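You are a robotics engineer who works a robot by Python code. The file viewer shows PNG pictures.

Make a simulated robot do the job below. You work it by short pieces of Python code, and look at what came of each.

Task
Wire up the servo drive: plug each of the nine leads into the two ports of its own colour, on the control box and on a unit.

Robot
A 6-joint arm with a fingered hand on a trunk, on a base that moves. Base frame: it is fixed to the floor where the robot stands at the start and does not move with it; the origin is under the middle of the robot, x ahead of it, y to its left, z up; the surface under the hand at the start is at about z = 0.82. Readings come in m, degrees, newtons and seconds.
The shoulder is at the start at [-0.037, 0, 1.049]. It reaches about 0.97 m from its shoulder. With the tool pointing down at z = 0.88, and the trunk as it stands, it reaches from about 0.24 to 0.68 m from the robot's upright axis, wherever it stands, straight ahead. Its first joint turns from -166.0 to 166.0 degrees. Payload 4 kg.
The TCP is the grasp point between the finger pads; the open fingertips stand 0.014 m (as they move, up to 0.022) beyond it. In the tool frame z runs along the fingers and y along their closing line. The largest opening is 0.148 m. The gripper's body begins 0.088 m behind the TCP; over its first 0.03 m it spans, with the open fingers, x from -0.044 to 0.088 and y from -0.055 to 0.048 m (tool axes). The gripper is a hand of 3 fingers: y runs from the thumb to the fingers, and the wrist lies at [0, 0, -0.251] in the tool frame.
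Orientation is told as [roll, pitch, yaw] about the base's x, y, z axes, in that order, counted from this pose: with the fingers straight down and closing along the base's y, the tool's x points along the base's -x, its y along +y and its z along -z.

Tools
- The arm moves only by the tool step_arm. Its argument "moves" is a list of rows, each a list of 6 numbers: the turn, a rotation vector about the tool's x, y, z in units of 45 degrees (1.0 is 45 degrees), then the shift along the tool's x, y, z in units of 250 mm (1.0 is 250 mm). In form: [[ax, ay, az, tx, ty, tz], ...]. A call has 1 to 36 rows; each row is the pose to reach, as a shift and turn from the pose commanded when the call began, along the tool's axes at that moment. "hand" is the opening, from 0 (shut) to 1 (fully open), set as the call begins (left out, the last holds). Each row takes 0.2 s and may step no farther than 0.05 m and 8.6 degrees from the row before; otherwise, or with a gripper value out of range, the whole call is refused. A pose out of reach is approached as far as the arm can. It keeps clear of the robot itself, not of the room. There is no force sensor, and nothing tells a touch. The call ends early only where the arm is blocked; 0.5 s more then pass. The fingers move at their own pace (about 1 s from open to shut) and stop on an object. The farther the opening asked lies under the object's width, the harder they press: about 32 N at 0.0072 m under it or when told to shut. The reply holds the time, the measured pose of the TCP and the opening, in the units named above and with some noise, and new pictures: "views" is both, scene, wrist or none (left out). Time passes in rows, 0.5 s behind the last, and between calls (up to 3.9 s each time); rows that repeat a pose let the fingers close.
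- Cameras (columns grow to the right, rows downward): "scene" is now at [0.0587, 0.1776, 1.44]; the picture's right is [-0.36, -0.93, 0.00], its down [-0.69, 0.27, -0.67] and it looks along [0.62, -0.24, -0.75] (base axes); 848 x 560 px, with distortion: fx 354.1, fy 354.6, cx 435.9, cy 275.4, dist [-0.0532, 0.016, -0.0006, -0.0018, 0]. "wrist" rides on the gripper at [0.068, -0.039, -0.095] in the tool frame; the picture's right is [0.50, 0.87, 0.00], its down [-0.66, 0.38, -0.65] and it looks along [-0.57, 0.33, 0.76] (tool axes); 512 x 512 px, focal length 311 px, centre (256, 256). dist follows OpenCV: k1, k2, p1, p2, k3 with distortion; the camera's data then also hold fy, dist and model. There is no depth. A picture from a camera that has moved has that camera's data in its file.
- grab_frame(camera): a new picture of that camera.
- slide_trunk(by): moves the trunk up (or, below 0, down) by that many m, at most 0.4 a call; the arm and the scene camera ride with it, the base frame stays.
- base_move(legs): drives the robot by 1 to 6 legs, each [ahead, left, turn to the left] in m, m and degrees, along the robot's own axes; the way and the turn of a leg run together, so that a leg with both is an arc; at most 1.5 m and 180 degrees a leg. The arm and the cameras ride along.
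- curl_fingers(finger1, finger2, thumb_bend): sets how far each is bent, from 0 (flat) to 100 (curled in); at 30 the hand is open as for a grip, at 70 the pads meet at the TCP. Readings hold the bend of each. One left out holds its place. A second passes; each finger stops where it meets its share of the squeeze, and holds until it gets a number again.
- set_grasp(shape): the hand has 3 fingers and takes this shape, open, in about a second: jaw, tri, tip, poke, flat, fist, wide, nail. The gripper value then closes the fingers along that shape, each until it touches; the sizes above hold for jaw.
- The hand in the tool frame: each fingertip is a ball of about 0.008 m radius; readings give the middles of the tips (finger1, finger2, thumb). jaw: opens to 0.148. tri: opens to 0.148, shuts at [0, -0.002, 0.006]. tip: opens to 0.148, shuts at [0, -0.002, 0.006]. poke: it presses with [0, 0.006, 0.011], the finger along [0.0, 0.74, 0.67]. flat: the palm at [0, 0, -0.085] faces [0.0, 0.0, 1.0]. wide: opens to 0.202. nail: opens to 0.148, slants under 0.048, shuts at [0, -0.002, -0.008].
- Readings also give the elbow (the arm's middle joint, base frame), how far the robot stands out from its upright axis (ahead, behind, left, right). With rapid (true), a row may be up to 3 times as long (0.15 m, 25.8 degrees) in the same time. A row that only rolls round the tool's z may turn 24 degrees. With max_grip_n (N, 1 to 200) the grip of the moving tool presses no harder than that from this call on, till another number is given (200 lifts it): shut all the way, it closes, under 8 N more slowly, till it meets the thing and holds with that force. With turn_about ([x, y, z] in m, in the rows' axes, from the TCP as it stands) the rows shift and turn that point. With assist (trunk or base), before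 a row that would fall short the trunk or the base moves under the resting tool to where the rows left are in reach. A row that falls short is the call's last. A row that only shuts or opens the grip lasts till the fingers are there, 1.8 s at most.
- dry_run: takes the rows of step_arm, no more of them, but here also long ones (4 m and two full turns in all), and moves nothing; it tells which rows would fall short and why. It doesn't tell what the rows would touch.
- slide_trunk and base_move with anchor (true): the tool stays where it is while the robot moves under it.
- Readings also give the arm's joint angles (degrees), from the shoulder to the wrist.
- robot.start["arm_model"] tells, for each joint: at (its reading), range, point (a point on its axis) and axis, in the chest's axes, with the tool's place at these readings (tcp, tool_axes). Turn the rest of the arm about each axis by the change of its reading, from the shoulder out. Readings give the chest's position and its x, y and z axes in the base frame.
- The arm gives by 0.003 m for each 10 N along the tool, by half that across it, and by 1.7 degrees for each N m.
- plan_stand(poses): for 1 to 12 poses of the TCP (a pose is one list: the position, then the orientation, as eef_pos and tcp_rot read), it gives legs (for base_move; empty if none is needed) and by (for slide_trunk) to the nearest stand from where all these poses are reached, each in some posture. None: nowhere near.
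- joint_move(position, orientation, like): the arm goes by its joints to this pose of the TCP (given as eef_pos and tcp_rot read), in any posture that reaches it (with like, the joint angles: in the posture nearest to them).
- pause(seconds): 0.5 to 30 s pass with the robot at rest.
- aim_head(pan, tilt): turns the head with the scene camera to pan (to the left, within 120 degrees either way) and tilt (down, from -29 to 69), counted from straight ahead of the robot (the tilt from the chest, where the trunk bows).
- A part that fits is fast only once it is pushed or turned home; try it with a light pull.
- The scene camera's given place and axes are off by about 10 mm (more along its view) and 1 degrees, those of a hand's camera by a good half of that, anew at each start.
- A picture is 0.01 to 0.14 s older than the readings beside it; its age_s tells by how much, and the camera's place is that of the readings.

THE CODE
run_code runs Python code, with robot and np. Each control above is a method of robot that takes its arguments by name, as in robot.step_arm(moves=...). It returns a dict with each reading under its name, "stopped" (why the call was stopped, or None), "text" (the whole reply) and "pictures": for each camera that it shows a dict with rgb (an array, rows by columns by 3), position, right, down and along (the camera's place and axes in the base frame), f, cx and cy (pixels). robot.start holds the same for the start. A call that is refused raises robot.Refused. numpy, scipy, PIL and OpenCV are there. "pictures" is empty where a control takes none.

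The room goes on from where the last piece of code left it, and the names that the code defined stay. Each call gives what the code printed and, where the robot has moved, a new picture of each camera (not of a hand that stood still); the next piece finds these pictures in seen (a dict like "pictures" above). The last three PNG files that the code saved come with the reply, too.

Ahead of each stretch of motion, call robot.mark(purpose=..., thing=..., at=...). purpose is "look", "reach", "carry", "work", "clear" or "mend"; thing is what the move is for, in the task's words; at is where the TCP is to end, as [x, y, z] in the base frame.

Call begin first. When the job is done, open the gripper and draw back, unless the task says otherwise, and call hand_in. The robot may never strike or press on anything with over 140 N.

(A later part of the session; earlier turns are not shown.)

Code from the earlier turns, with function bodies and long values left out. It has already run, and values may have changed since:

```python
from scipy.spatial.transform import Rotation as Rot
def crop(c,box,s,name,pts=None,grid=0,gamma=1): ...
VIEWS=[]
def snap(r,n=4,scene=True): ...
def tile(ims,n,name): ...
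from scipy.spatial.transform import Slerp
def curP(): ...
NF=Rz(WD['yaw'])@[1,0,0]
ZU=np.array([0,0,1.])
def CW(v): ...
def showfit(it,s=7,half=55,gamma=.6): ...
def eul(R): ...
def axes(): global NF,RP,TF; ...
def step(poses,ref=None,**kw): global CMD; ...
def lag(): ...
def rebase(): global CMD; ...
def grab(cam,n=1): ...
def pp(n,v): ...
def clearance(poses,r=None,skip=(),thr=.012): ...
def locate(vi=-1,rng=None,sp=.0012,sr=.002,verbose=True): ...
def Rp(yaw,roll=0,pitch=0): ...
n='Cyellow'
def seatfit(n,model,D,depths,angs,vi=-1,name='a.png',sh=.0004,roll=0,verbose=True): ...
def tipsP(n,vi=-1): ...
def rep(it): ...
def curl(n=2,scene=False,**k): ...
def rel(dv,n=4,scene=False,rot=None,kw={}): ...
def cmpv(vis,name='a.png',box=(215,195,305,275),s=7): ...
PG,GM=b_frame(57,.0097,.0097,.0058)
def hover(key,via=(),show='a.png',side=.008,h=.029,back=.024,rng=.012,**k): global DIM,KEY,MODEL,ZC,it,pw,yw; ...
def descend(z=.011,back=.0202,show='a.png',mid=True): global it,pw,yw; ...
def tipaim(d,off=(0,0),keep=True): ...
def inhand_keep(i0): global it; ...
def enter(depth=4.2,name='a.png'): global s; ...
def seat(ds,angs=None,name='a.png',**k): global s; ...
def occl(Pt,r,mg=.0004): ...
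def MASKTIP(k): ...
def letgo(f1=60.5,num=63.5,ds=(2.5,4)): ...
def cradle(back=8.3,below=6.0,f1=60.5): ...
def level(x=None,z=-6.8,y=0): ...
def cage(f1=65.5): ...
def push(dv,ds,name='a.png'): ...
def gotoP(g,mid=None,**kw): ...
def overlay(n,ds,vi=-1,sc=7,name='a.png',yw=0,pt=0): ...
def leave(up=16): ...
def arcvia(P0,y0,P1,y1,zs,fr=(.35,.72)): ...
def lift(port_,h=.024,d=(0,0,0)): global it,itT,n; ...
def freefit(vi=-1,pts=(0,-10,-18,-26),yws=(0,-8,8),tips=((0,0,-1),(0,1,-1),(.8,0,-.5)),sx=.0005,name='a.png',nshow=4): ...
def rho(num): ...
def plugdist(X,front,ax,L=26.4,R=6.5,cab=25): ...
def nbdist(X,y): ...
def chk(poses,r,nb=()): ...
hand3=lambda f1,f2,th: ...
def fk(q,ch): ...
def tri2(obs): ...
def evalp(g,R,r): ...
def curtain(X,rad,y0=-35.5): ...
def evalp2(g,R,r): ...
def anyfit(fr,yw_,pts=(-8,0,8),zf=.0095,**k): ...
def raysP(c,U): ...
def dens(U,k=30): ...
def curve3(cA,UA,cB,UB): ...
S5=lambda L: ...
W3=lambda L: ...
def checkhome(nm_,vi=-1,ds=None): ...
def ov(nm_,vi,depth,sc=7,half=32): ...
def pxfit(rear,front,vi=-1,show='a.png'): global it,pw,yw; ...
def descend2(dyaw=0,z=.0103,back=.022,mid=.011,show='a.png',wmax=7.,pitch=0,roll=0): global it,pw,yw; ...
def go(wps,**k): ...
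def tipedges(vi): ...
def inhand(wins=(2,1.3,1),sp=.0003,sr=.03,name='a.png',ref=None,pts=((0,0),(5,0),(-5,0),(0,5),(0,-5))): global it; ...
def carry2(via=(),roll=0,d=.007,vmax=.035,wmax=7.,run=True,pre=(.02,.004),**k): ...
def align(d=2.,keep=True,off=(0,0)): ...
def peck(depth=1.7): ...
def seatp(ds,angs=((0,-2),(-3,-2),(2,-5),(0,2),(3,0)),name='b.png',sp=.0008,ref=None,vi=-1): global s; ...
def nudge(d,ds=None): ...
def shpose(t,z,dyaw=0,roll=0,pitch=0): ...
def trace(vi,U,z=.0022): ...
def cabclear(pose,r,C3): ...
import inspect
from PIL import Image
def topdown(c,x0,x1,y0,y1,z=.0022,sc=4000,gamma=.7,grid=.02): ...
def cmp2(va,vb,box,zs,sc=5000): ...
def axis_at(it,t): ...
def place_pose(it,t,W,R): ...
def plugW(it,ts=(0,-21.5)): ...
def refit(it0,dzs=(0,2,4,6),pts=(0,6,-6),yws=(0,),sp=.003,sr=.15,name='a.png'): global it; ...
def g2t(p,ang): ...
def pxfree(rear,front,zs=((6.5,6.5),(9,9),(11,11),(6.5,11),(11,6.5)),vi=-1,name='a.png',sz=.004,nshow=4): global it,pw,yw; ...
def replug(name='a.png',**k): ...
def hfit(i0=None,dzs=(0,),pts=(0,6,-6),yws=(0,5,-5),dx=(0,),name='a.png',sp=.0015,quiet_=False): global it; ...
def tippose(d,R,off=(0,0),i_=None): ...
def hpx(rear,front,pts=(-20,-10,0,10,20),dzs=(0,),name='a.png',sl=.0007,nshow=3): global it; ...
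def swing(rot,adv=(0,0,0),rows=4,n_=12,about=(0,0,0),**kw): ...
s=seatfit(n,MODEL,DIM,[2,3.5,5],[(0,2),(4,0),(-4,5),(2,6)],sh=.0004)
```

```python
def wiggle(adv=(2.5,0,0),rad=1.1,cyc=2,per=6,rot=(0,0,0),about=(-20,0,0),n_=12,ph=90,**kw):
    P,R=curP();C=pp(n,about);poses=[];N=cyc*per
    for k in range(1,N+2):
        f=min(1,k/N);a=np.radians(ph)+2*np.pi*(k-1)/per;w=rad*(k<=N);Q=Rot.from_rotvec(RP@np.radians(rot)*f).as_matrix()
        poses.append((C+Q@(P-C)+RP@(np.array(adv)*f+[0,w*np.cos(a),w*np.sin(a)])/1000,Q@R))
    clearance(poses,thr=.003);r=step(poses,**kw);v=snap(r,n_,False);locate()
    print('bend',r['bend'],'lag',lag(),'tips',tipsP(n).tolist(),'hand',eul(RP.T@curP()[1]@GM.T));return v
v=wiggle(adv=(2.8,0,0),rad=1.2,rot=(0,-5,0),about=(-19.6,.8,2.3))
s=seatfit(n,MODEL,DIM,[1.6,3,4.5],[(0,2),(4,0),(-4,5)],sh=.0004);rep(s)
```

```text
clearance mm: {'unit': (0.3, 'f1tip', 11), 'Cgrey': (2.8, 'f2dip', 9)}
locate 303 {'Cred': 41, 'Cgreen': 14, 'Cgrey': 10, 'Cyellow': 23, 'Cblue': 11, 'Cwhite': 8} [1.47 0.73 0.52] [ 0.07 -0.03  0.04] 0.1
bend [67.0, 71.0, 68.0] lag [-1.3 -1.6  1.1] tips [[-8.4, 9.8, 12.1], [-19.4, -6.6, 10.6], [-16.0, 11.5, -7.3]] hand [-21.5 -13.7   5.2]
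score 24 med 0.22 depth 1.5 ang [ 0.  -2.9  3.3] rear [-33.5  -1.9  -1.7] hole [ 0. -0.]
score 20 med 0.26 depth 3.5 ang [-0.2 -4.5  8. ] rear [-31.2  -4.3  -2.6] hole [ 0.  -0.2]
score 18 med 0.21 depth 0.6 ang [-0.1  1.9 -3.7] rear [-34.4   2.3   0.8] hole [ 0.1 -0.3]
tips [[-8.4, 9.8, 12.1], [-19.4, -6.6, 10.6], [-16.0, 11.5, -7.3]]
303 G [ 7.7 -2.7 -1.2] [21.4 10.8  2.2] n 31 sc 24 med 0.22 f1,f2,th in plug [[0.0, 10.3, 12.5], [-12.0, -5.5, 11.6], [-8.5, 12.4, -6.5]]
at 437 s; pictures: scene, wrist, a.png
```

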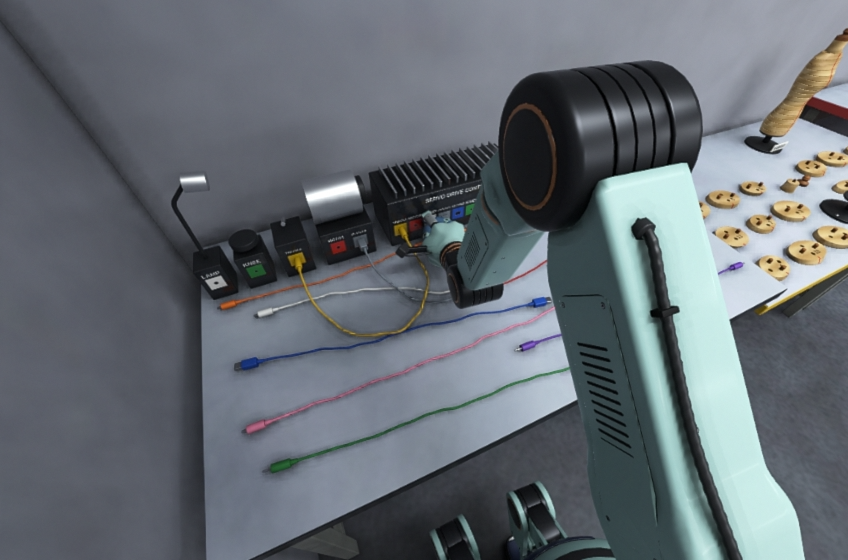

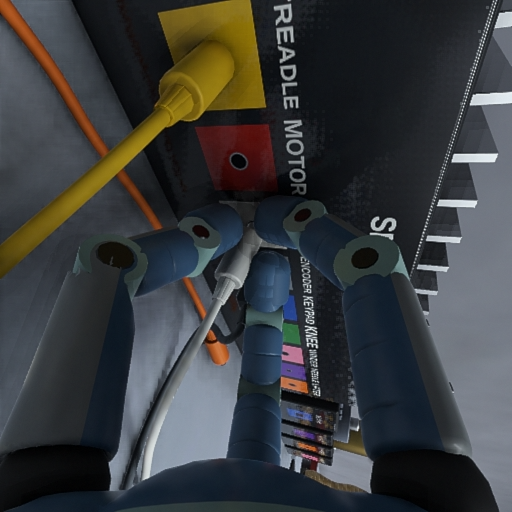

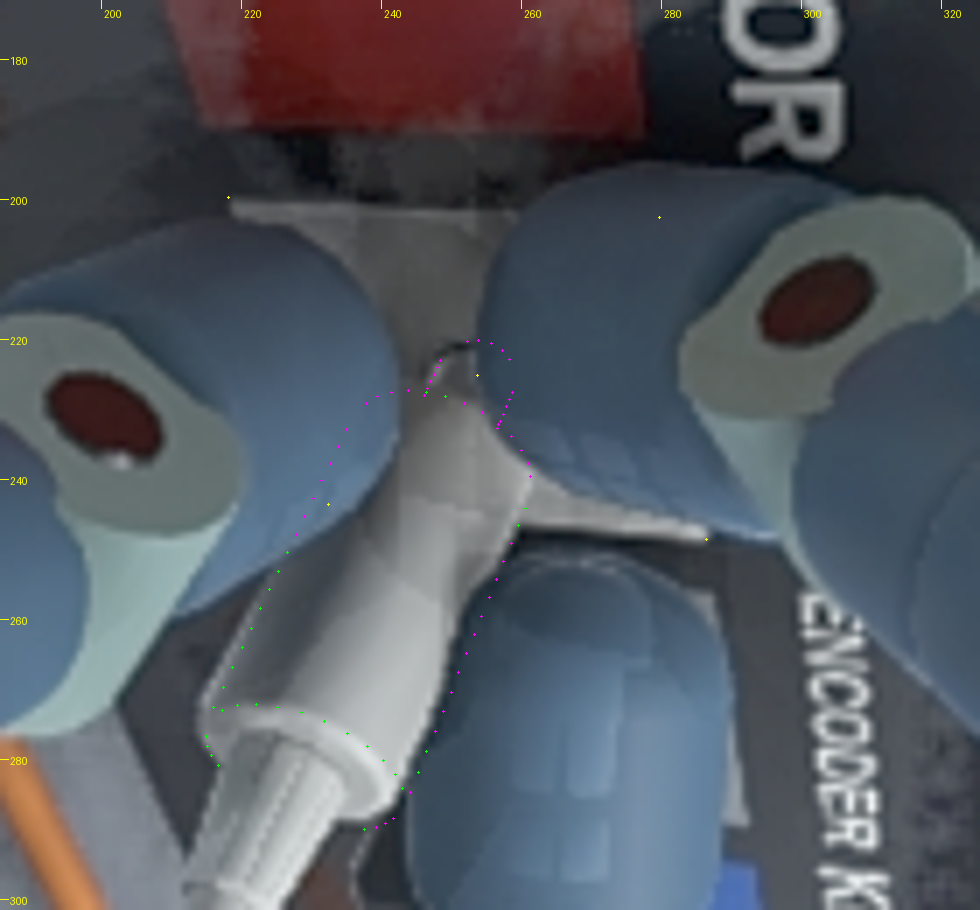

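```python
robot.mark(purpose='mend',thing='white lead plug',at=[.712,-.053,.835])
rebase();P,R=curP();it=s
v=go([(P-NF*.008+ZU*.001,R),(pp(n,(-55,-4,3)),Rp(2,-10,5)),(pp(n,(-85,-40,-6)),Rp(-8,3,-2))],vmax=.014,wmax=5.,usecmd=False,n=14,scene=True)
hfit(s,pts=(0,8,-8),yws=(0,6,-6),dzs=(0,-2));
tile([topdown(CW(v),.64,.82,-.12,.06,sc=4000,gamma=.55),Image.fromarray(v['w']['rgb']).resize((720,720),Image.LANCZOS)],2,'b.png')
```

```text
clearance mm: {'unit': (3.4, 'f1tip', 0), 'Cgrey': (7.2, 'f2dip', 0)}
10 rows; q min [  3.  21. 118. -16. -54.  39.] max [ 11.  32. 123.   0. -31.  74.] err 0.0
locate 304 {'Cred': 4, 'Cgreen': 44, 'Cgrey': 32, 'Cblue': 41, 'Cwhite': 28} [0.62 0.88 0.66] [0.05 0.07 0.  ] 0.08
miss mm [0.7 0.6 0.7] deg [ 0.  -0.   0.5] lag [0.7 0.6 0.7] bend [67.0, 71.0, 68.0] tips [[10.4, 2.4, 13.9], [-1.8, -13.2, 7.8], [-0.1, 9.6, -0.2]]
[11, 11, 13, 10, 8, 10, 12, 11, 12, 11, 10, 10, 11, 10, 12, 10, 8, 12]
304 G [ 5.8 -7.3 -3.6] [ 17.9  17.7 -11.9] n 19 sc 14 med 0.28 f1,f2,th in plug [[-3.0, 15.3, 13.3], [-9.4, -4.2, 10.7], [-9.9, 14.7, -4.4]]
tip vs Cwhite (in, left, up) mm [-71.89 -49.83 -12.42] angles [ 20.6  20.3 -18.6]
at 439 s; pictures: scene, wrist, a.png, b.png
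```

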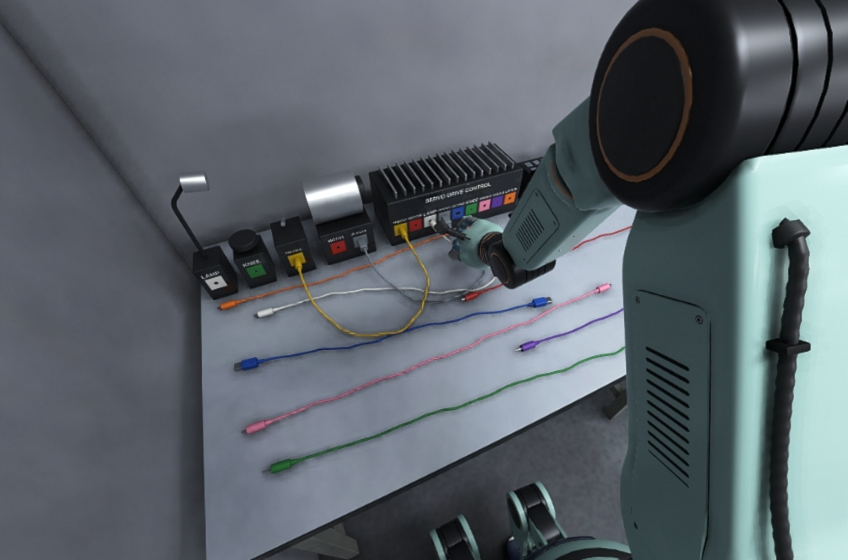

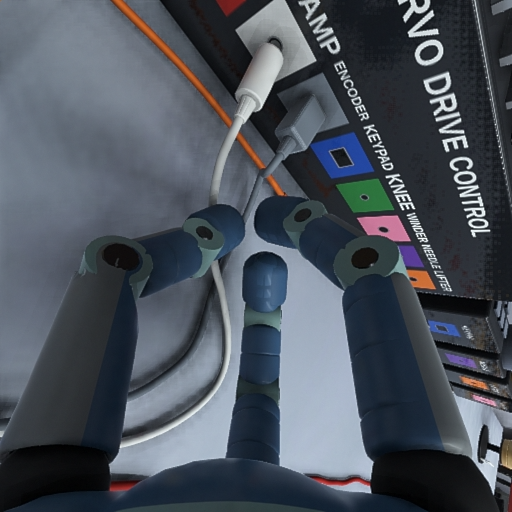

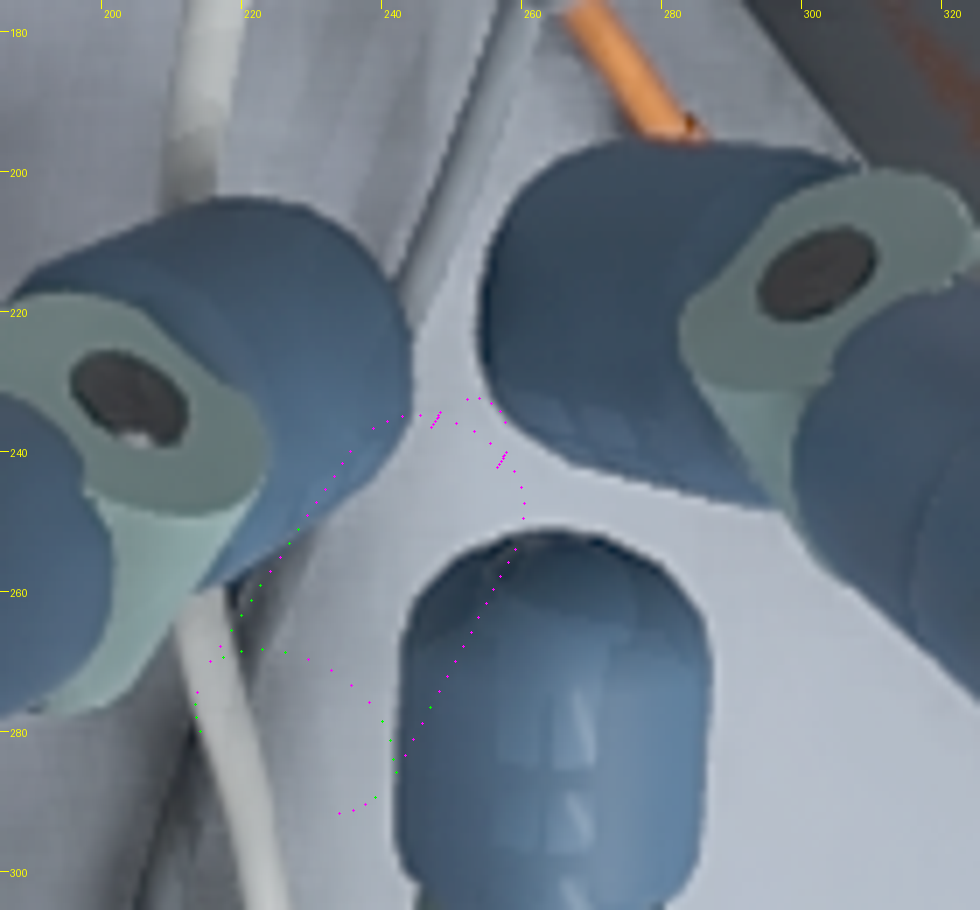

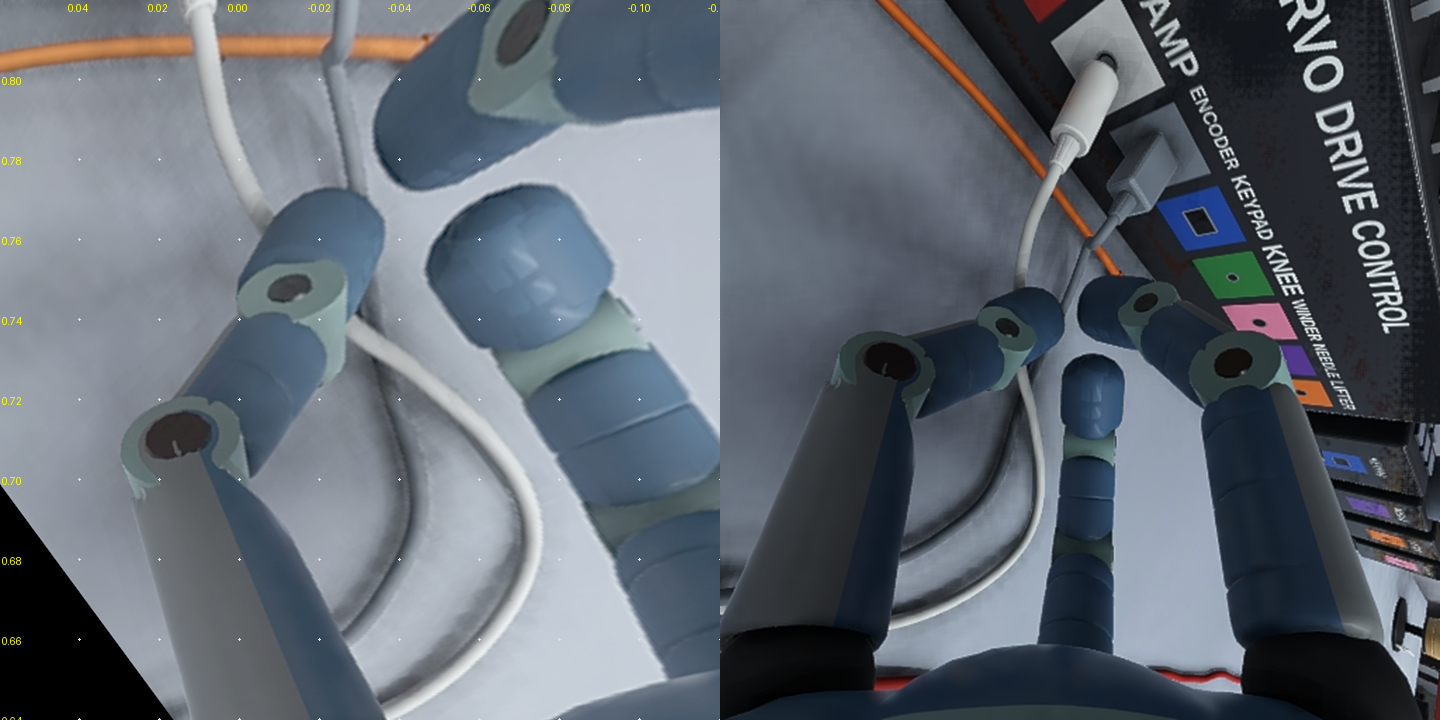

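```python
VIEWS[-1]['w']=grab('wrist',20);locate()
s=seatfit(n,MODEL,DIM,[2,3.5,5],[(0,-6),(0,-14),(5,-10),(-5,-10)],sh=.0004,name=None);rep(s)
c=CW(VIEWS[-1]);tile([crop(c,(225,0,345,180),6,None,gamma=.7,grid=20),showfit(s,s=8,half=60)],2,'a.png')
```

```text
locate 304 {'Cred': 4, 'Cgreen': 44, 'Cgrey': 32, 'Cblue': 41, 'Cwhite': 28} [0.62 0.88 0.66] [0.05 0.07 0.  ] 0.08
score 37 med 0.27 depth 4.0 ang [ -1.2 -14.   10.7] rear [-29.5  -6.1  -7.2] hole [-0.5  0.3]
score 24 med 0.23 depth 3.4 ang [ -0.  -10.7   5.1] rear [-30.9  -3.7  -5.5] hole [-1.   0.4]
score 16 med 0.24 depth 4.8 ang [ -0.1 -15.7   0.5] rear [-29.   -0.4  -8.1] hole [-0.1  0.1]
tips [[-73.4, -39.2, 8.4], [-87.7, -52.7, 1.9], [-83.2, -30.0, -4.9]]
304 G [74.2 48.6  4.5] [ -4.8 -14.9  19.2] n 52 sc 38 med 0.27 f1,f2,th in plug [[-70.5, -24.9, 26.5], [-88.1, -35.5, 24.0], [-81.4, -13.7, 15.7]]
at 439 s; pictures: a.png
```

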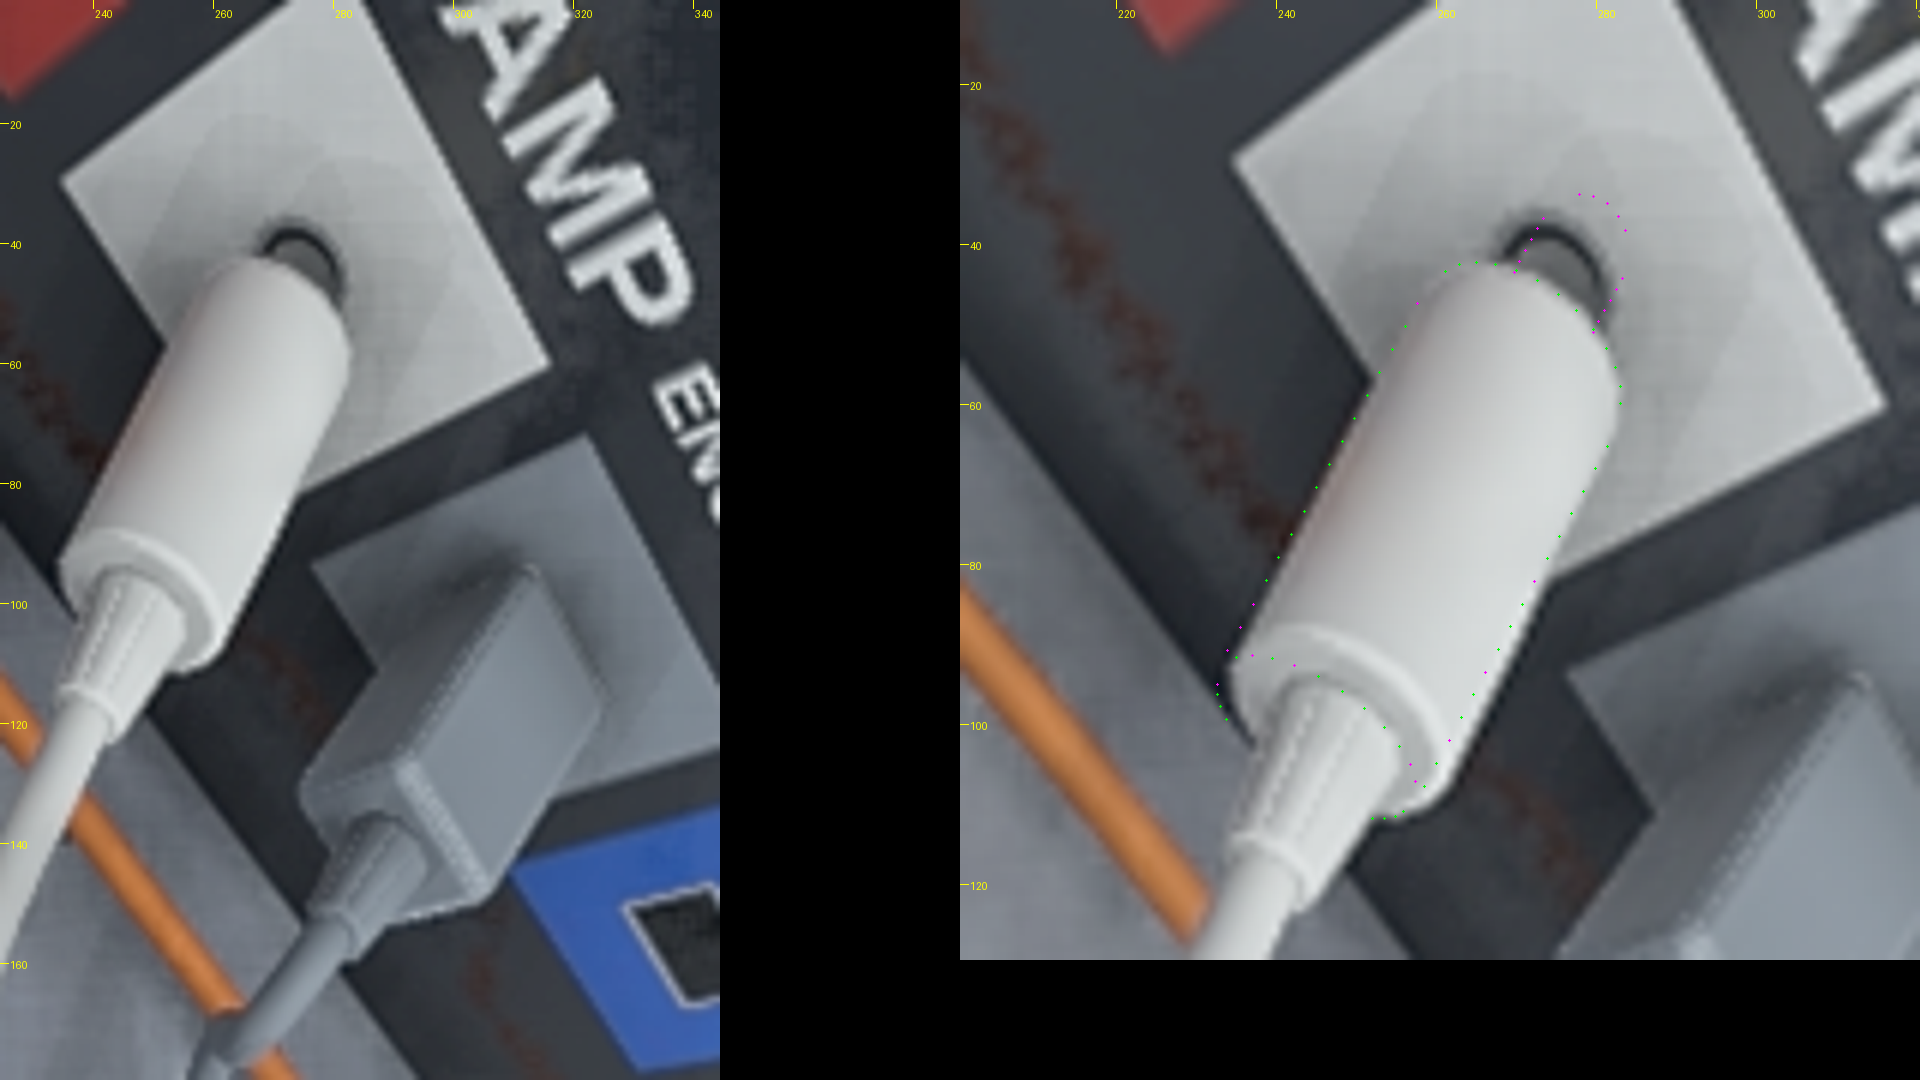

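```python
s=seatfit(n,MODEL,DIM,[2,3,4,5],[(4,-6),(8,-6),(8,-10),(12,-10),(4,-12),(12,-16),(8,-16),(12,-4)],sh=.0004,name=None);rep(s)
showfit(s,s=8,half=60).save('a.png')
```

```text
score 56 med 0.07 depth 2.0 ang [-0.  -2.9  8. ] rear [-32.7  -4.7  -1.4] hole [-0.1  0.3]
score 56 med 0.07 depth 2.0 ang [ 0.2 -2.9  8. ] rear [-32.7  -4.7  -1.4] hole [-0.1  0.3]
score 51 med 0.15 depth 3.0 ang [-0.2 -6.5  9.6] rear [-31.4  -5.5  -3.5] hole [-0.1  0.2]
tips [[-73.4, -39.2, 8.4], [-87.7, -52.7, 1.9], [-83.2, -30.0, -4.9]]
304 G [71.8 48.7  5.1] [-3.4 -4.  15.8] n 62 sc 56 med 0.07 f1,f2,th in plug [[-70.9, -28.5, 12.0], [-87.3, -39.9, 6.4], [-80.0, -17.9, -0.9]]
at 439 s; pictures: a.png
```

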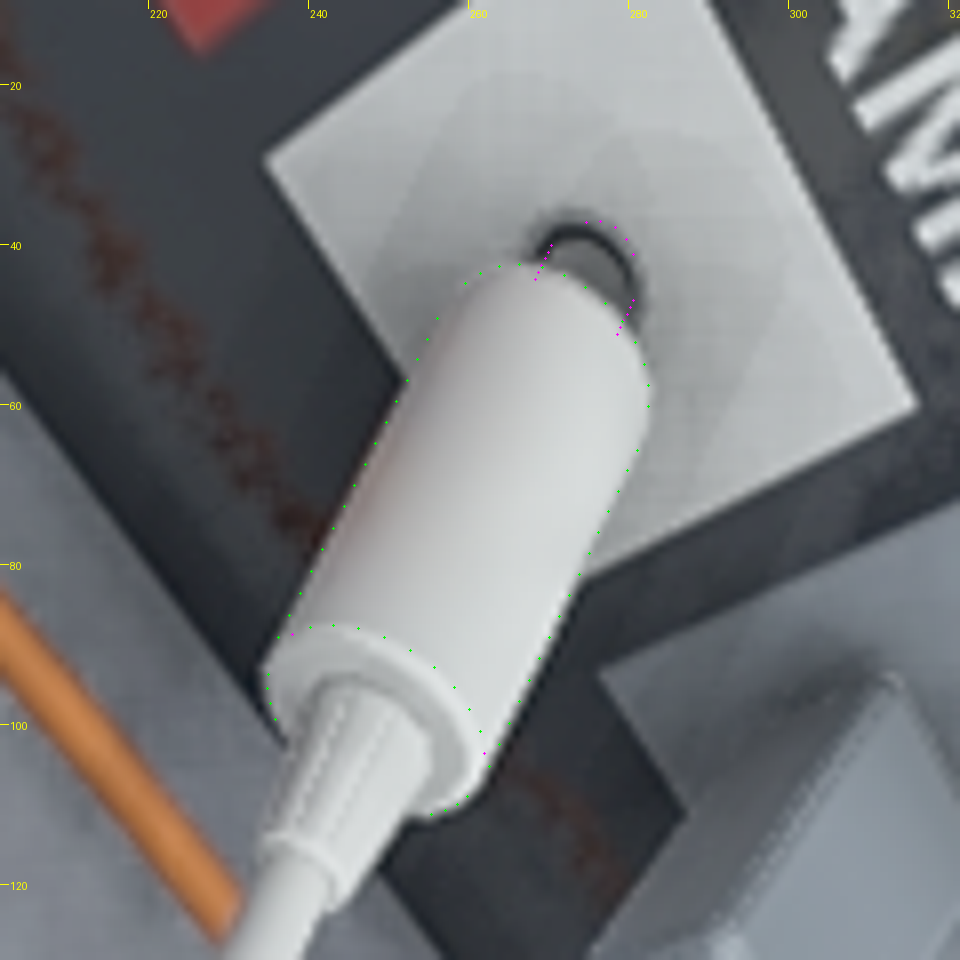

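```python
v=curl(finger1=60.5,finger2=65,thumb_bend=65,n=2)
ROLL=-18;R1=Rp(3,ROLL);rebase();P,R=curP()
Q=RP.T@s['Rw'];ax=Q[:,0];up=RP.T@R1@GM[2];g=s['rear']-ax*7.5+up*9
robot.mark(purpose='work',thing='white lead plug',at=[float(x) for x in pp(n,(-33,0,-6))])
sl=Slerp([0,1],Rot.from_matrix([R,R1]))
wps=[(pp(n,(-75,-25,14)),sl(.5).as_matrix()),(pp(n,g+up*9+[-8,0,0]),R1),(pp(n,g),R1)]
v=go(wps,vmax=.012,wmax=6.,usecmd=False,n=14,scene=False)
s=seatfit(n,MODEL,DIM,[2,3],[(8,-3),(8,-7),(4,-5)],sh=.0004);rep(s)
```

```text
locate 305 {'Cred': 4, 'Cgreen': 23, 'Cgrey': 32, 'Cblue': 41, 'Cwhite': 26} [0.64 0.68 0.43] [ 0.05  0.05 -0.  ] 0.06
bend [60.0, 65.0, 65.0] tips [[16.6, 0.6, 25.7], [-1.9, -16.1, -3.1], [-1.6, 14.2, -3.0]] lag [0.6 0.4 0.4]
clearance mm: {'Cgrey': (4.7, 'f2dist', 8)}
9 rows; q min [  4.  19. 118. -16. -31.  38.] max [ 11.  23. 123.   2. -30.  73.] err 0.0
locate 306 {'Cred': 44, 'Cgrey': 8, 'Cyellow': 14, 'Cblue': 27, 'Cwhite': 24} [ 0.93 -0.48 -0.08] [ 0.05  0.03 -0.01] 0.08
miss mm [ 1.4 -0.8  0.5] deg [ 0.4 -0.  -0.3] lag [ 1.4 -0.8  0.5] bend [60.0, 65.0, 65.0] tips [[16.6, 0.6, 25.7], [-1.9, -16.1, -3.1], [-1.6, 14.2, -3.0]]
score 43 med 0.10 depth 1.7 ang [ 0.2 -2.   5.7] rear [-33.2  -3.4  -1. ] hole [-0.1  0.1]
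score 43 med 0.10 depth 1.7 ang [ 0.1 -2.   5.7] rear [-33.2  -3.4  -1. ] hole [-0.1  0.1]
score 43 med 0.10 depth 1.7 ang [ 0.1 -2.   5.7] rear [-33.2  -3.4  -1. ] hole [-0.1  0.1]
tips [[-22.7, 5.4, 31.7], [-40.0, -20.1, 9.2], [-41.0, 8.8, 0.2]]
306 G [32.   3.6 -6.7] [17.8 -2.7  2.2] n 48 sc 43 med 0.1 f1,f2,th in plug [[-14.0, 7.8, 32.2], [-34.5, -15.9, 10.6], [-33.0, 12.9, 1.3]]
at 442 s; pictures: scene, wrist, a.png
```

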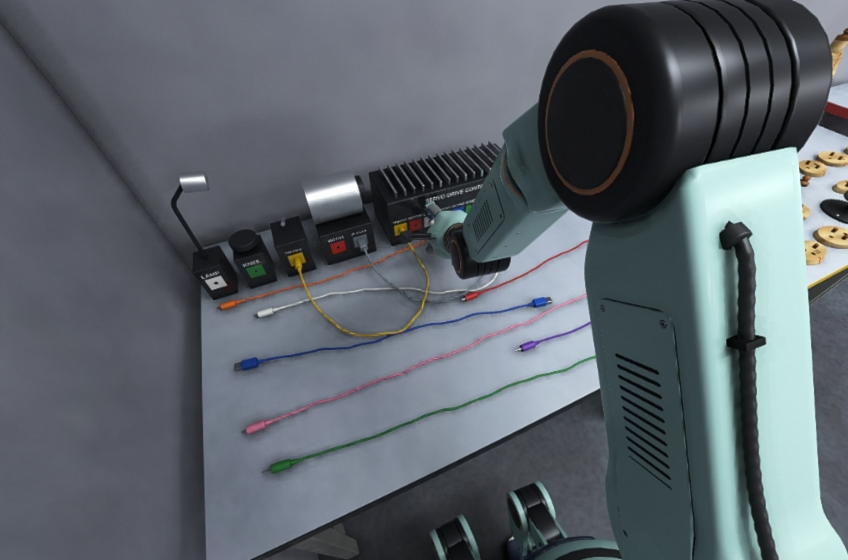

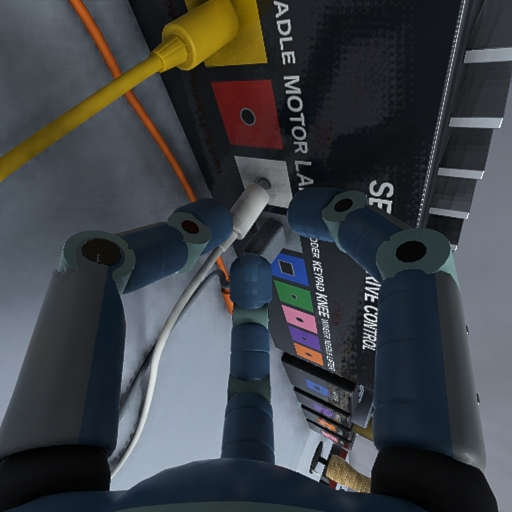

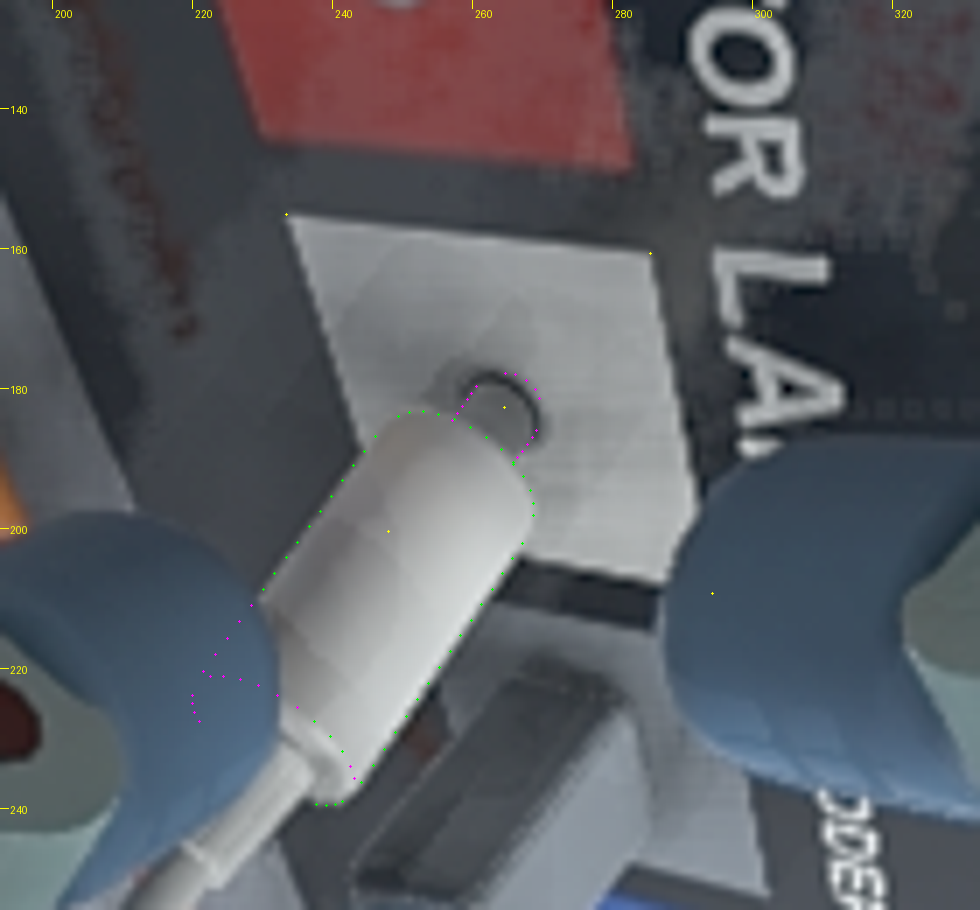

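```python
rebase();P,R=curP();Gw=R@GM.T
d=Gw@np.array([-2.,3.2,-10.7])/1000
ps=[(P+d*np.array(w),R) for w in(.15,.45,.75,.93,1.)]
ps=[(P+Gw@(np.array([-2.,3.2,-10.7])*w)/1000,R) for w in([.5,.5,.1],[.9,.9,.35],[1,1,.65],[1,1,.9],[1,1,1])]
clearance(ps,thr=.004);r=step(ps);snap(r,14,False);locate();print(lag())
s=seatfit(n,MODEL,DIM,[1.7,3],[(6,-2),(6,-7),(2,-4)],sh=.0004);rep(s)
```

```text
clearance mm: {'Cgrey': (-0.9, 'f2dist', 4)}
locate 307 {'Cred': 44, 'Cgreen': 44, 'Cgrey': 3, 'Cyellow': 13, 'Cblue': 26, 'Cwhite': 23} [ 0.51  0.66 -0.02] [ 0.06  0.01 -0.  ] 0.08
[ 0.  -0.5 -1.1]
score 48 med 0.16 depth 2.1 ang [-0.1 -2.8  7.7] rear [-32.6  -4.1  -1.6] hole [0.3 0. ]
score 44 med 0.08 depth 1.1 ang [ 0.1 -0.   2.9] rear [-33.9  -1.6   0.1] hole [0.1 0.2]
score 39 med 0.22 depth 2.8 ang [-0.7 -6.5 11.6] rear [-31.4  -6.2  -3.4] hole [0.3 0.2]
tips [[-24.0, 4.1, 20.2], [-41.9, -20.8, -2.9], [-43.0, 8.0, -12.2]]
307 G [34.5  0.7  5.3] [17.9 -4.3  3.8] n 56 sc 48 med 0.16 f1,f2,th in plug [[-15.6, 6.9, 21.3], [-37.9, -15.3, -0.8], [-35.6, 13.4, -10.2]]
at 444 s; pictures: scene, wrist, a.png
```

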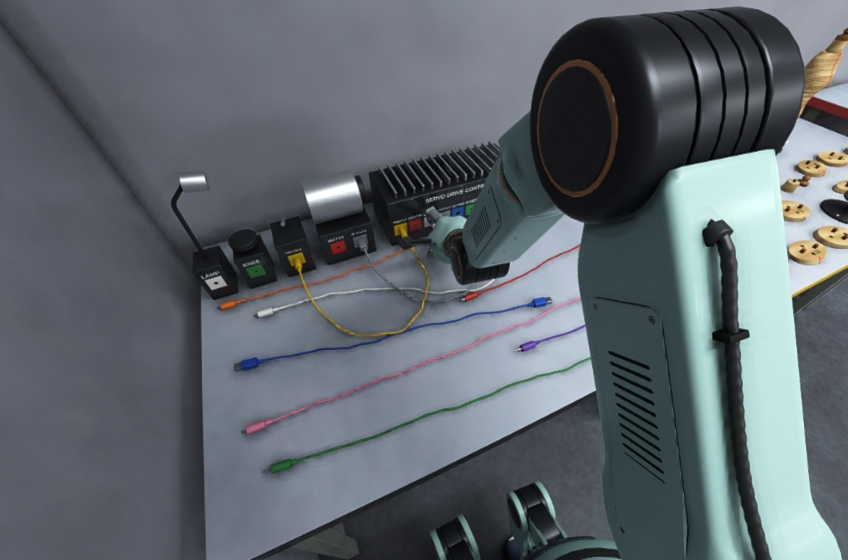

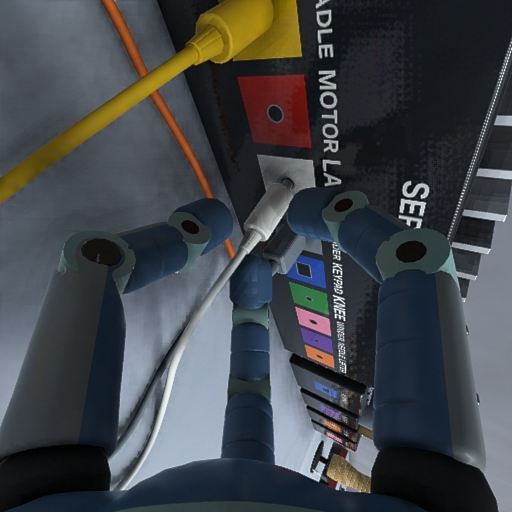

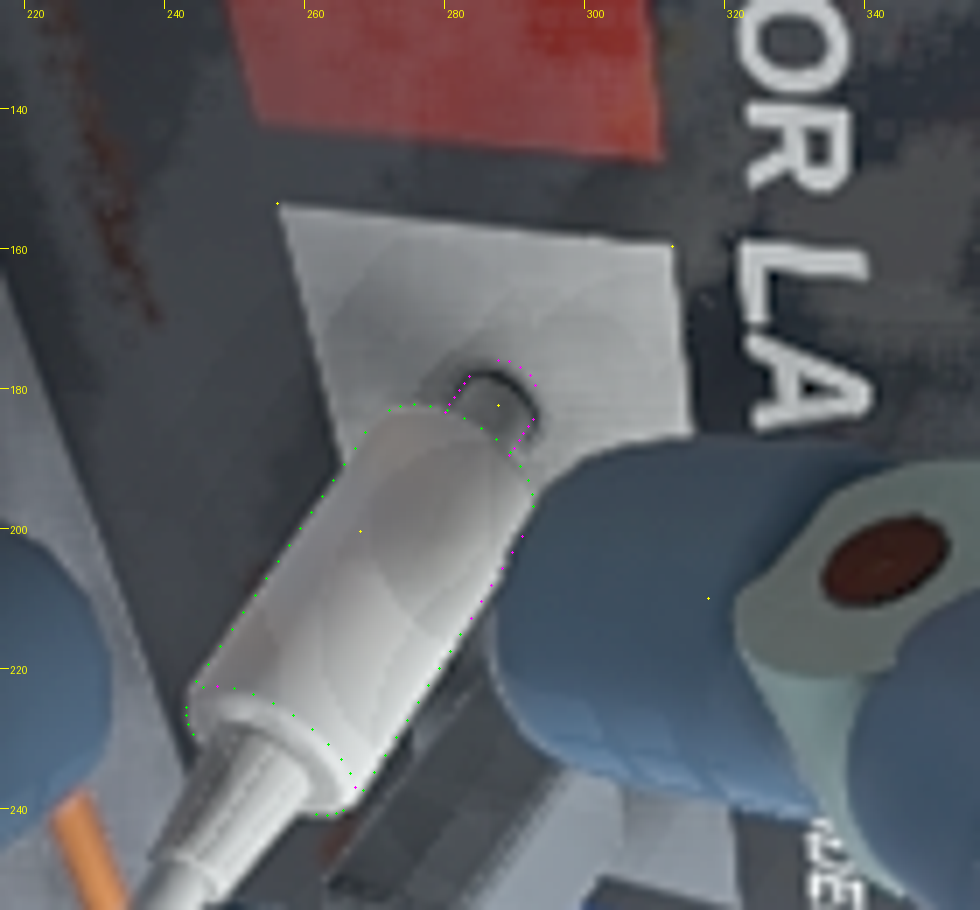

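```python
v=curl(finger1=60.5,finger2=70.5,thumb_bend=70.5,n=14)
s=seatfit(n,MODEL,DIM,[1.6,2.5],[(6,0),(6,5),(3,3),(8,-3)],sh=.0004);rep(s)
```

```text
locate 308 {'Cred': 44, 'Cgreen': 44, 'Cgrey': 3, 'Cyellow': 13, 'Cblue': 26, 'Cwhite': 23} [0.33 0.77 0.17] [ 0.04  0.07 -0.05] 0.07
bend [60.0, 68.0, 70.0] tips [[17.2, -0.4, 26.4], [1.3, -9.8, -0.2], [0.9, 6.9, 0.7]] lag [-0.9 -0.6 -1. ]
score 39 med 0.18 depth 2.3 ang [-0.  -0.6  6.3] rear [-32.6  -3.3  -0.3] hole [0.3 0.1]
score 39 med 0.18 depth 2.3 ang [-0.  -0.6  6.3] rear [-32.6  -3.3  -0.3] hole [0.3 0.1]
score 39 med 0.18 depth 2.2 ang [ 0.1 -0.6  6.2] rear [-32.6  -3.2  -0.3] hole [0.3 0.1]
tips [[-24.8, 4.0, 20.4], [-39.9, -13.8, -2.0], [-41.1, 2.3, -6.4]]
308 G [35.5  0.8  5.5] [18.  -1.9  3.1] n 48 sc 40 med 0.18 f1,f2,th in plug [[-17.6, 6.4, 20.5], [-34.9, -9.8, -1.6], [-34.3, 6.4, -5.9]]
at 445 s; pictures: scene, wrist, a.png
```

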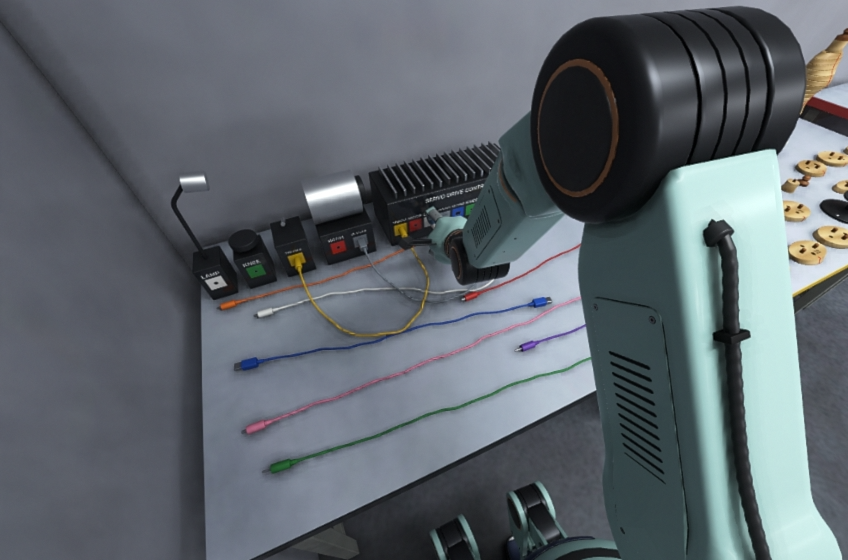

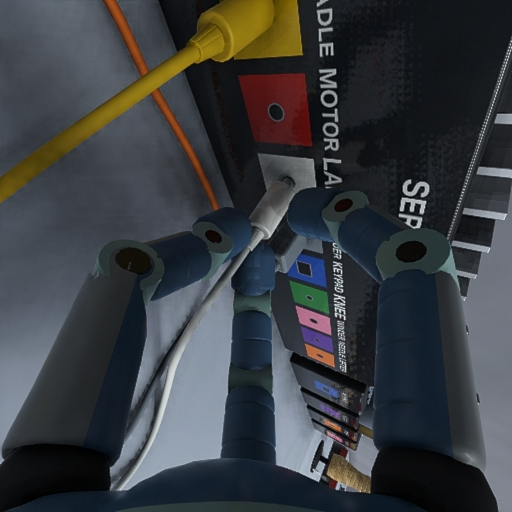

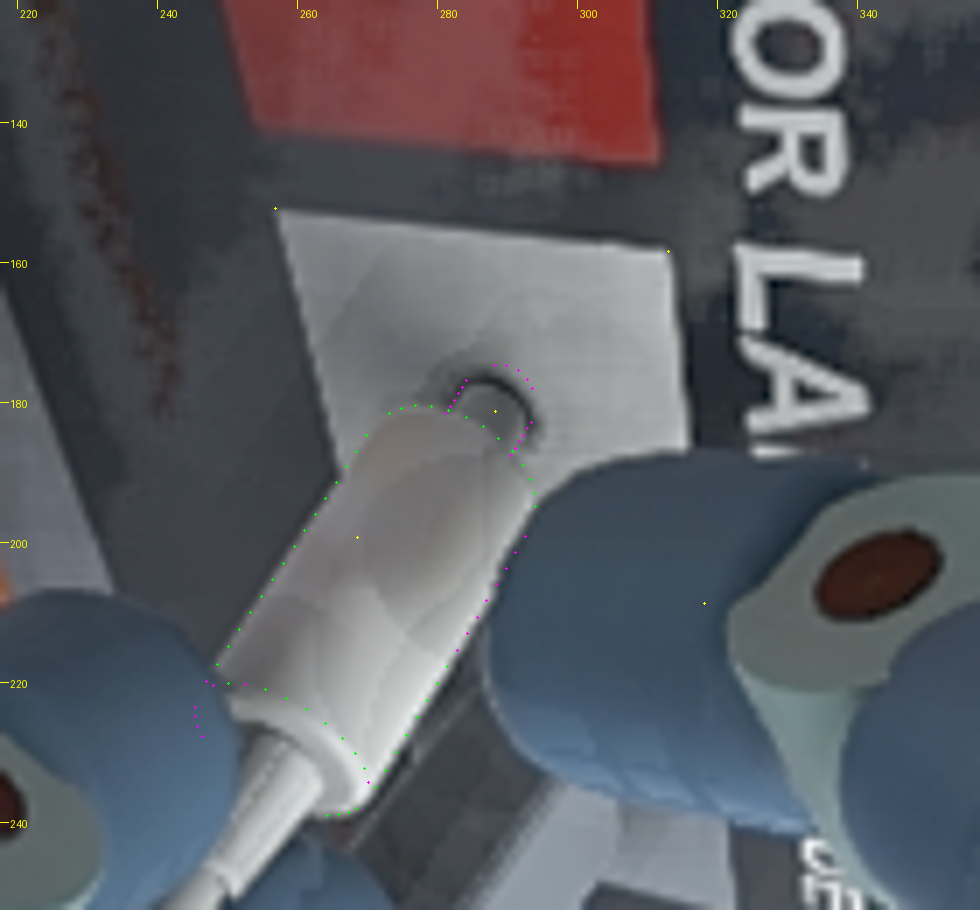

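```python
rebase()
v=rel([(.5,1.5,0),(1.2,3.5,0),(1.5,4.2,0)],n=3)
v=curl(finger1=65,n=14)
s=seatfit(n,MODEL,DIM,[1.6,2.5],[(0,0),(0,5),(3,3),(-3,-3)],sh=.0004);rep(s)
```

```text
locate 309 {'Cred': 44, 'Cgrey': 6, 'Cyellow': 13, 'Cblue': 25, 'Cwhite': 20} [0.71 0.06 0.06] [ 0.07  0.01 -0.03] 0.11
moved [1.99 5.23 0.85] asked [1.5 4.2 0. ] lag [0.5 1.  0.9] tips [[17.2, -0.4, 26.4], [-0.4, -8.2, -1.0], [0.4, 9.1, -0.2]]
locate 310 {'Cyellow': 14, 'Cred': 44, 'Cblue': 18, 'Cwhite': 23} [0.62 0.66 0.03] [ 0.06  0.01 -0.02] 0.1
bend [65.0, 69.0, 69.0] tips [[11.8, 0.4, 18.9], [0.9, -7.9, -0.5], [-0.7, 6.9, 1.1]] lag [0.5 0.2 1. ]
score 25 med 0.19 depth 3.2 ang [-0.   1.5 -0.3] rear [-31.9   0.2   1. ] hole [0.  0.2]
score 25 med 0.13 depth 4.4 ang [-0.1 -1.6  3.7] rear [-30.6  -2.   -0.7] hole [0.  0.1]
score 23 med 0.12 depth 3.9 ang [ 0.1 -3.7  5.7] rear [-31.   -3.3  -1.9] hole [-0.1  0.1]
tips [[-28.1, 6.6, 14.0], [-38.4, -7.8, -1.9], [-40.7, 6.7, -4.9]]
310 G [34.1 -2.6  3.7] [18.   2.1 -2.4] n 33 sc 26 med 0.19 f1,f2,th in plug [[-23.0, 6.5, 13.1], [-32.8, -8.0, -3.1], [-35.1, 6.5, -6.2]]
at 447 s; pictures: scene, wrist, a.png
```

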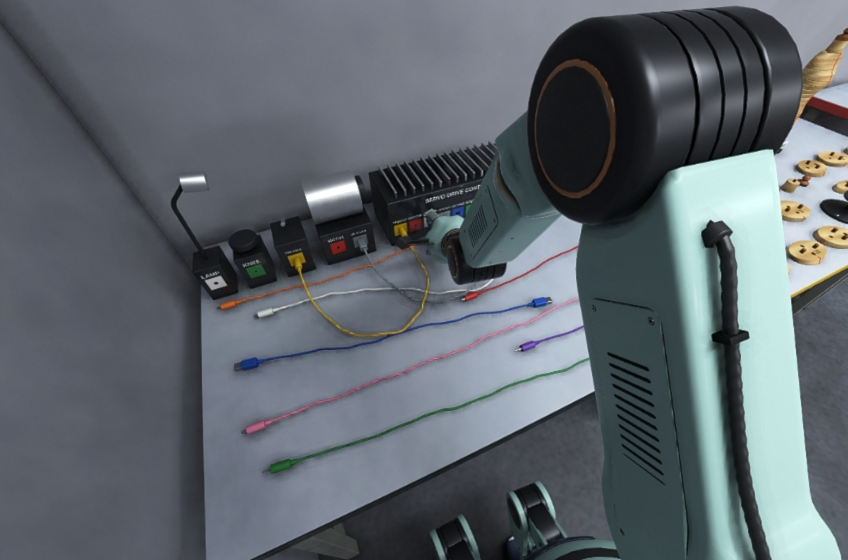

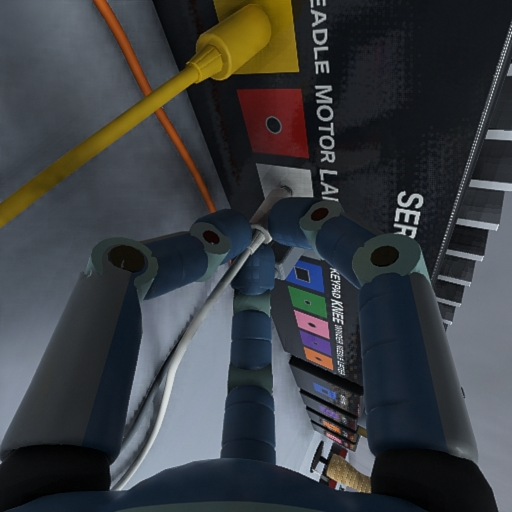

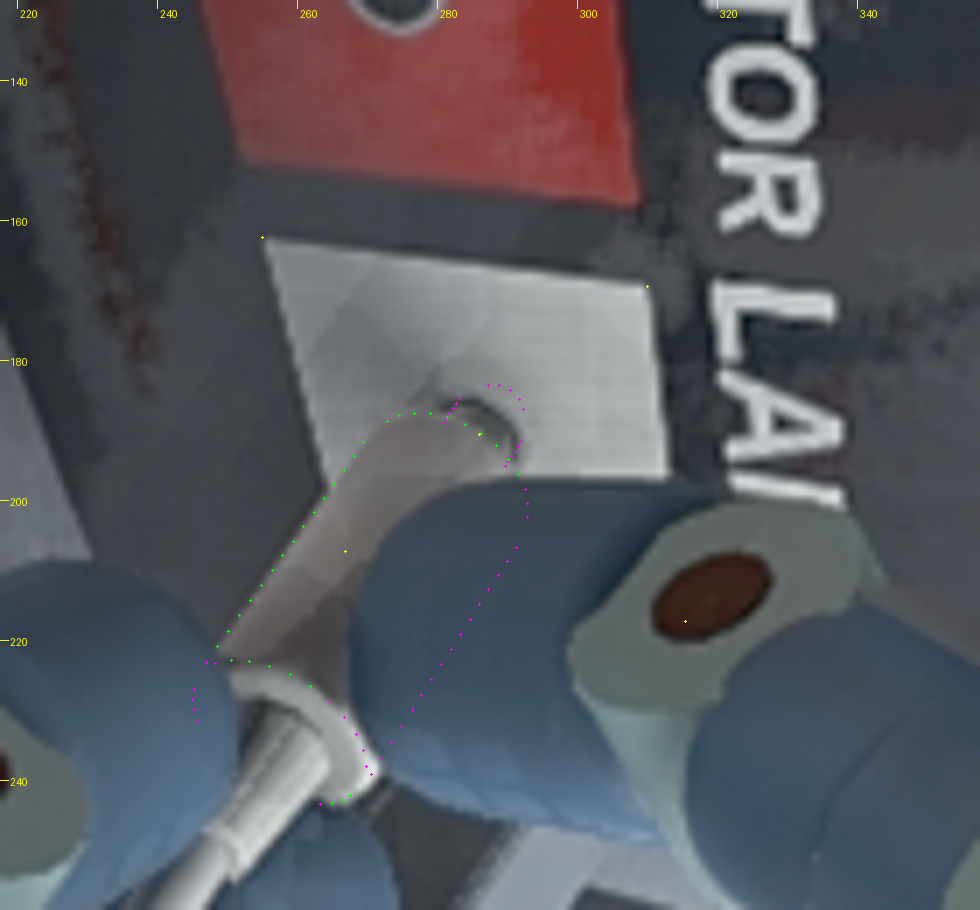

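```python
push([(1.5,0,-.3),(3.5,0,-.5),(5,0,-.5)],[5,6.5,8])
```

```text
locate 311 {'Cred': 44, 'Cgreen': 44, 'Cyellow': 13, 'Cblue': 23, 'Cwhite': 22} [ 0.73  0.35 -0.71] [ 0.06  0.02 -0.01] 0.06
moved [ 1.72  0.39 -1.33] asked [ 5.   0.  -0.5] lag [-2.7  0.6  0.2] tips [[11.8, 0.4, 18.9], [0.9, -7.9, -0.5], [-0.2, 7.5, 1.0]]
score 27 med 0.09 depth 7.2 ang [-0.3 -7.9  7.8] rear [-27.3  -3.7  -3.7] hole [0.1 0.1]
score 25 med 0.14 depth 4.7 ang [-0.  -3.1  1.6] rear [-30.3  -0.9  -1.6] hole [-0.   0.1]
score 25 med 0.14 depth 4.7 ang [ 0.  -3.1  1.6] rear [-30.3  -0.9  -1.6] hole [-0.   0.1]
tips [[-26.3, 7.0, 12.6], [-36.7, -7.4, -3.2], [-38.5, 7.7, -6.6]]
311 G [36.5 -3.6  4.4] [17.8 -9.4  2.3] n 33 sc 27 med 0.09 f1,f2,th in plug [[-21.8, 10.4, 15.9], [-36.1, -2.4, 1.8], [-36.3, 12.8, -1.4]]
PG [-37.9   0.3  -5.2]
at 448 s; pictures: scene, wrist, a.png
```

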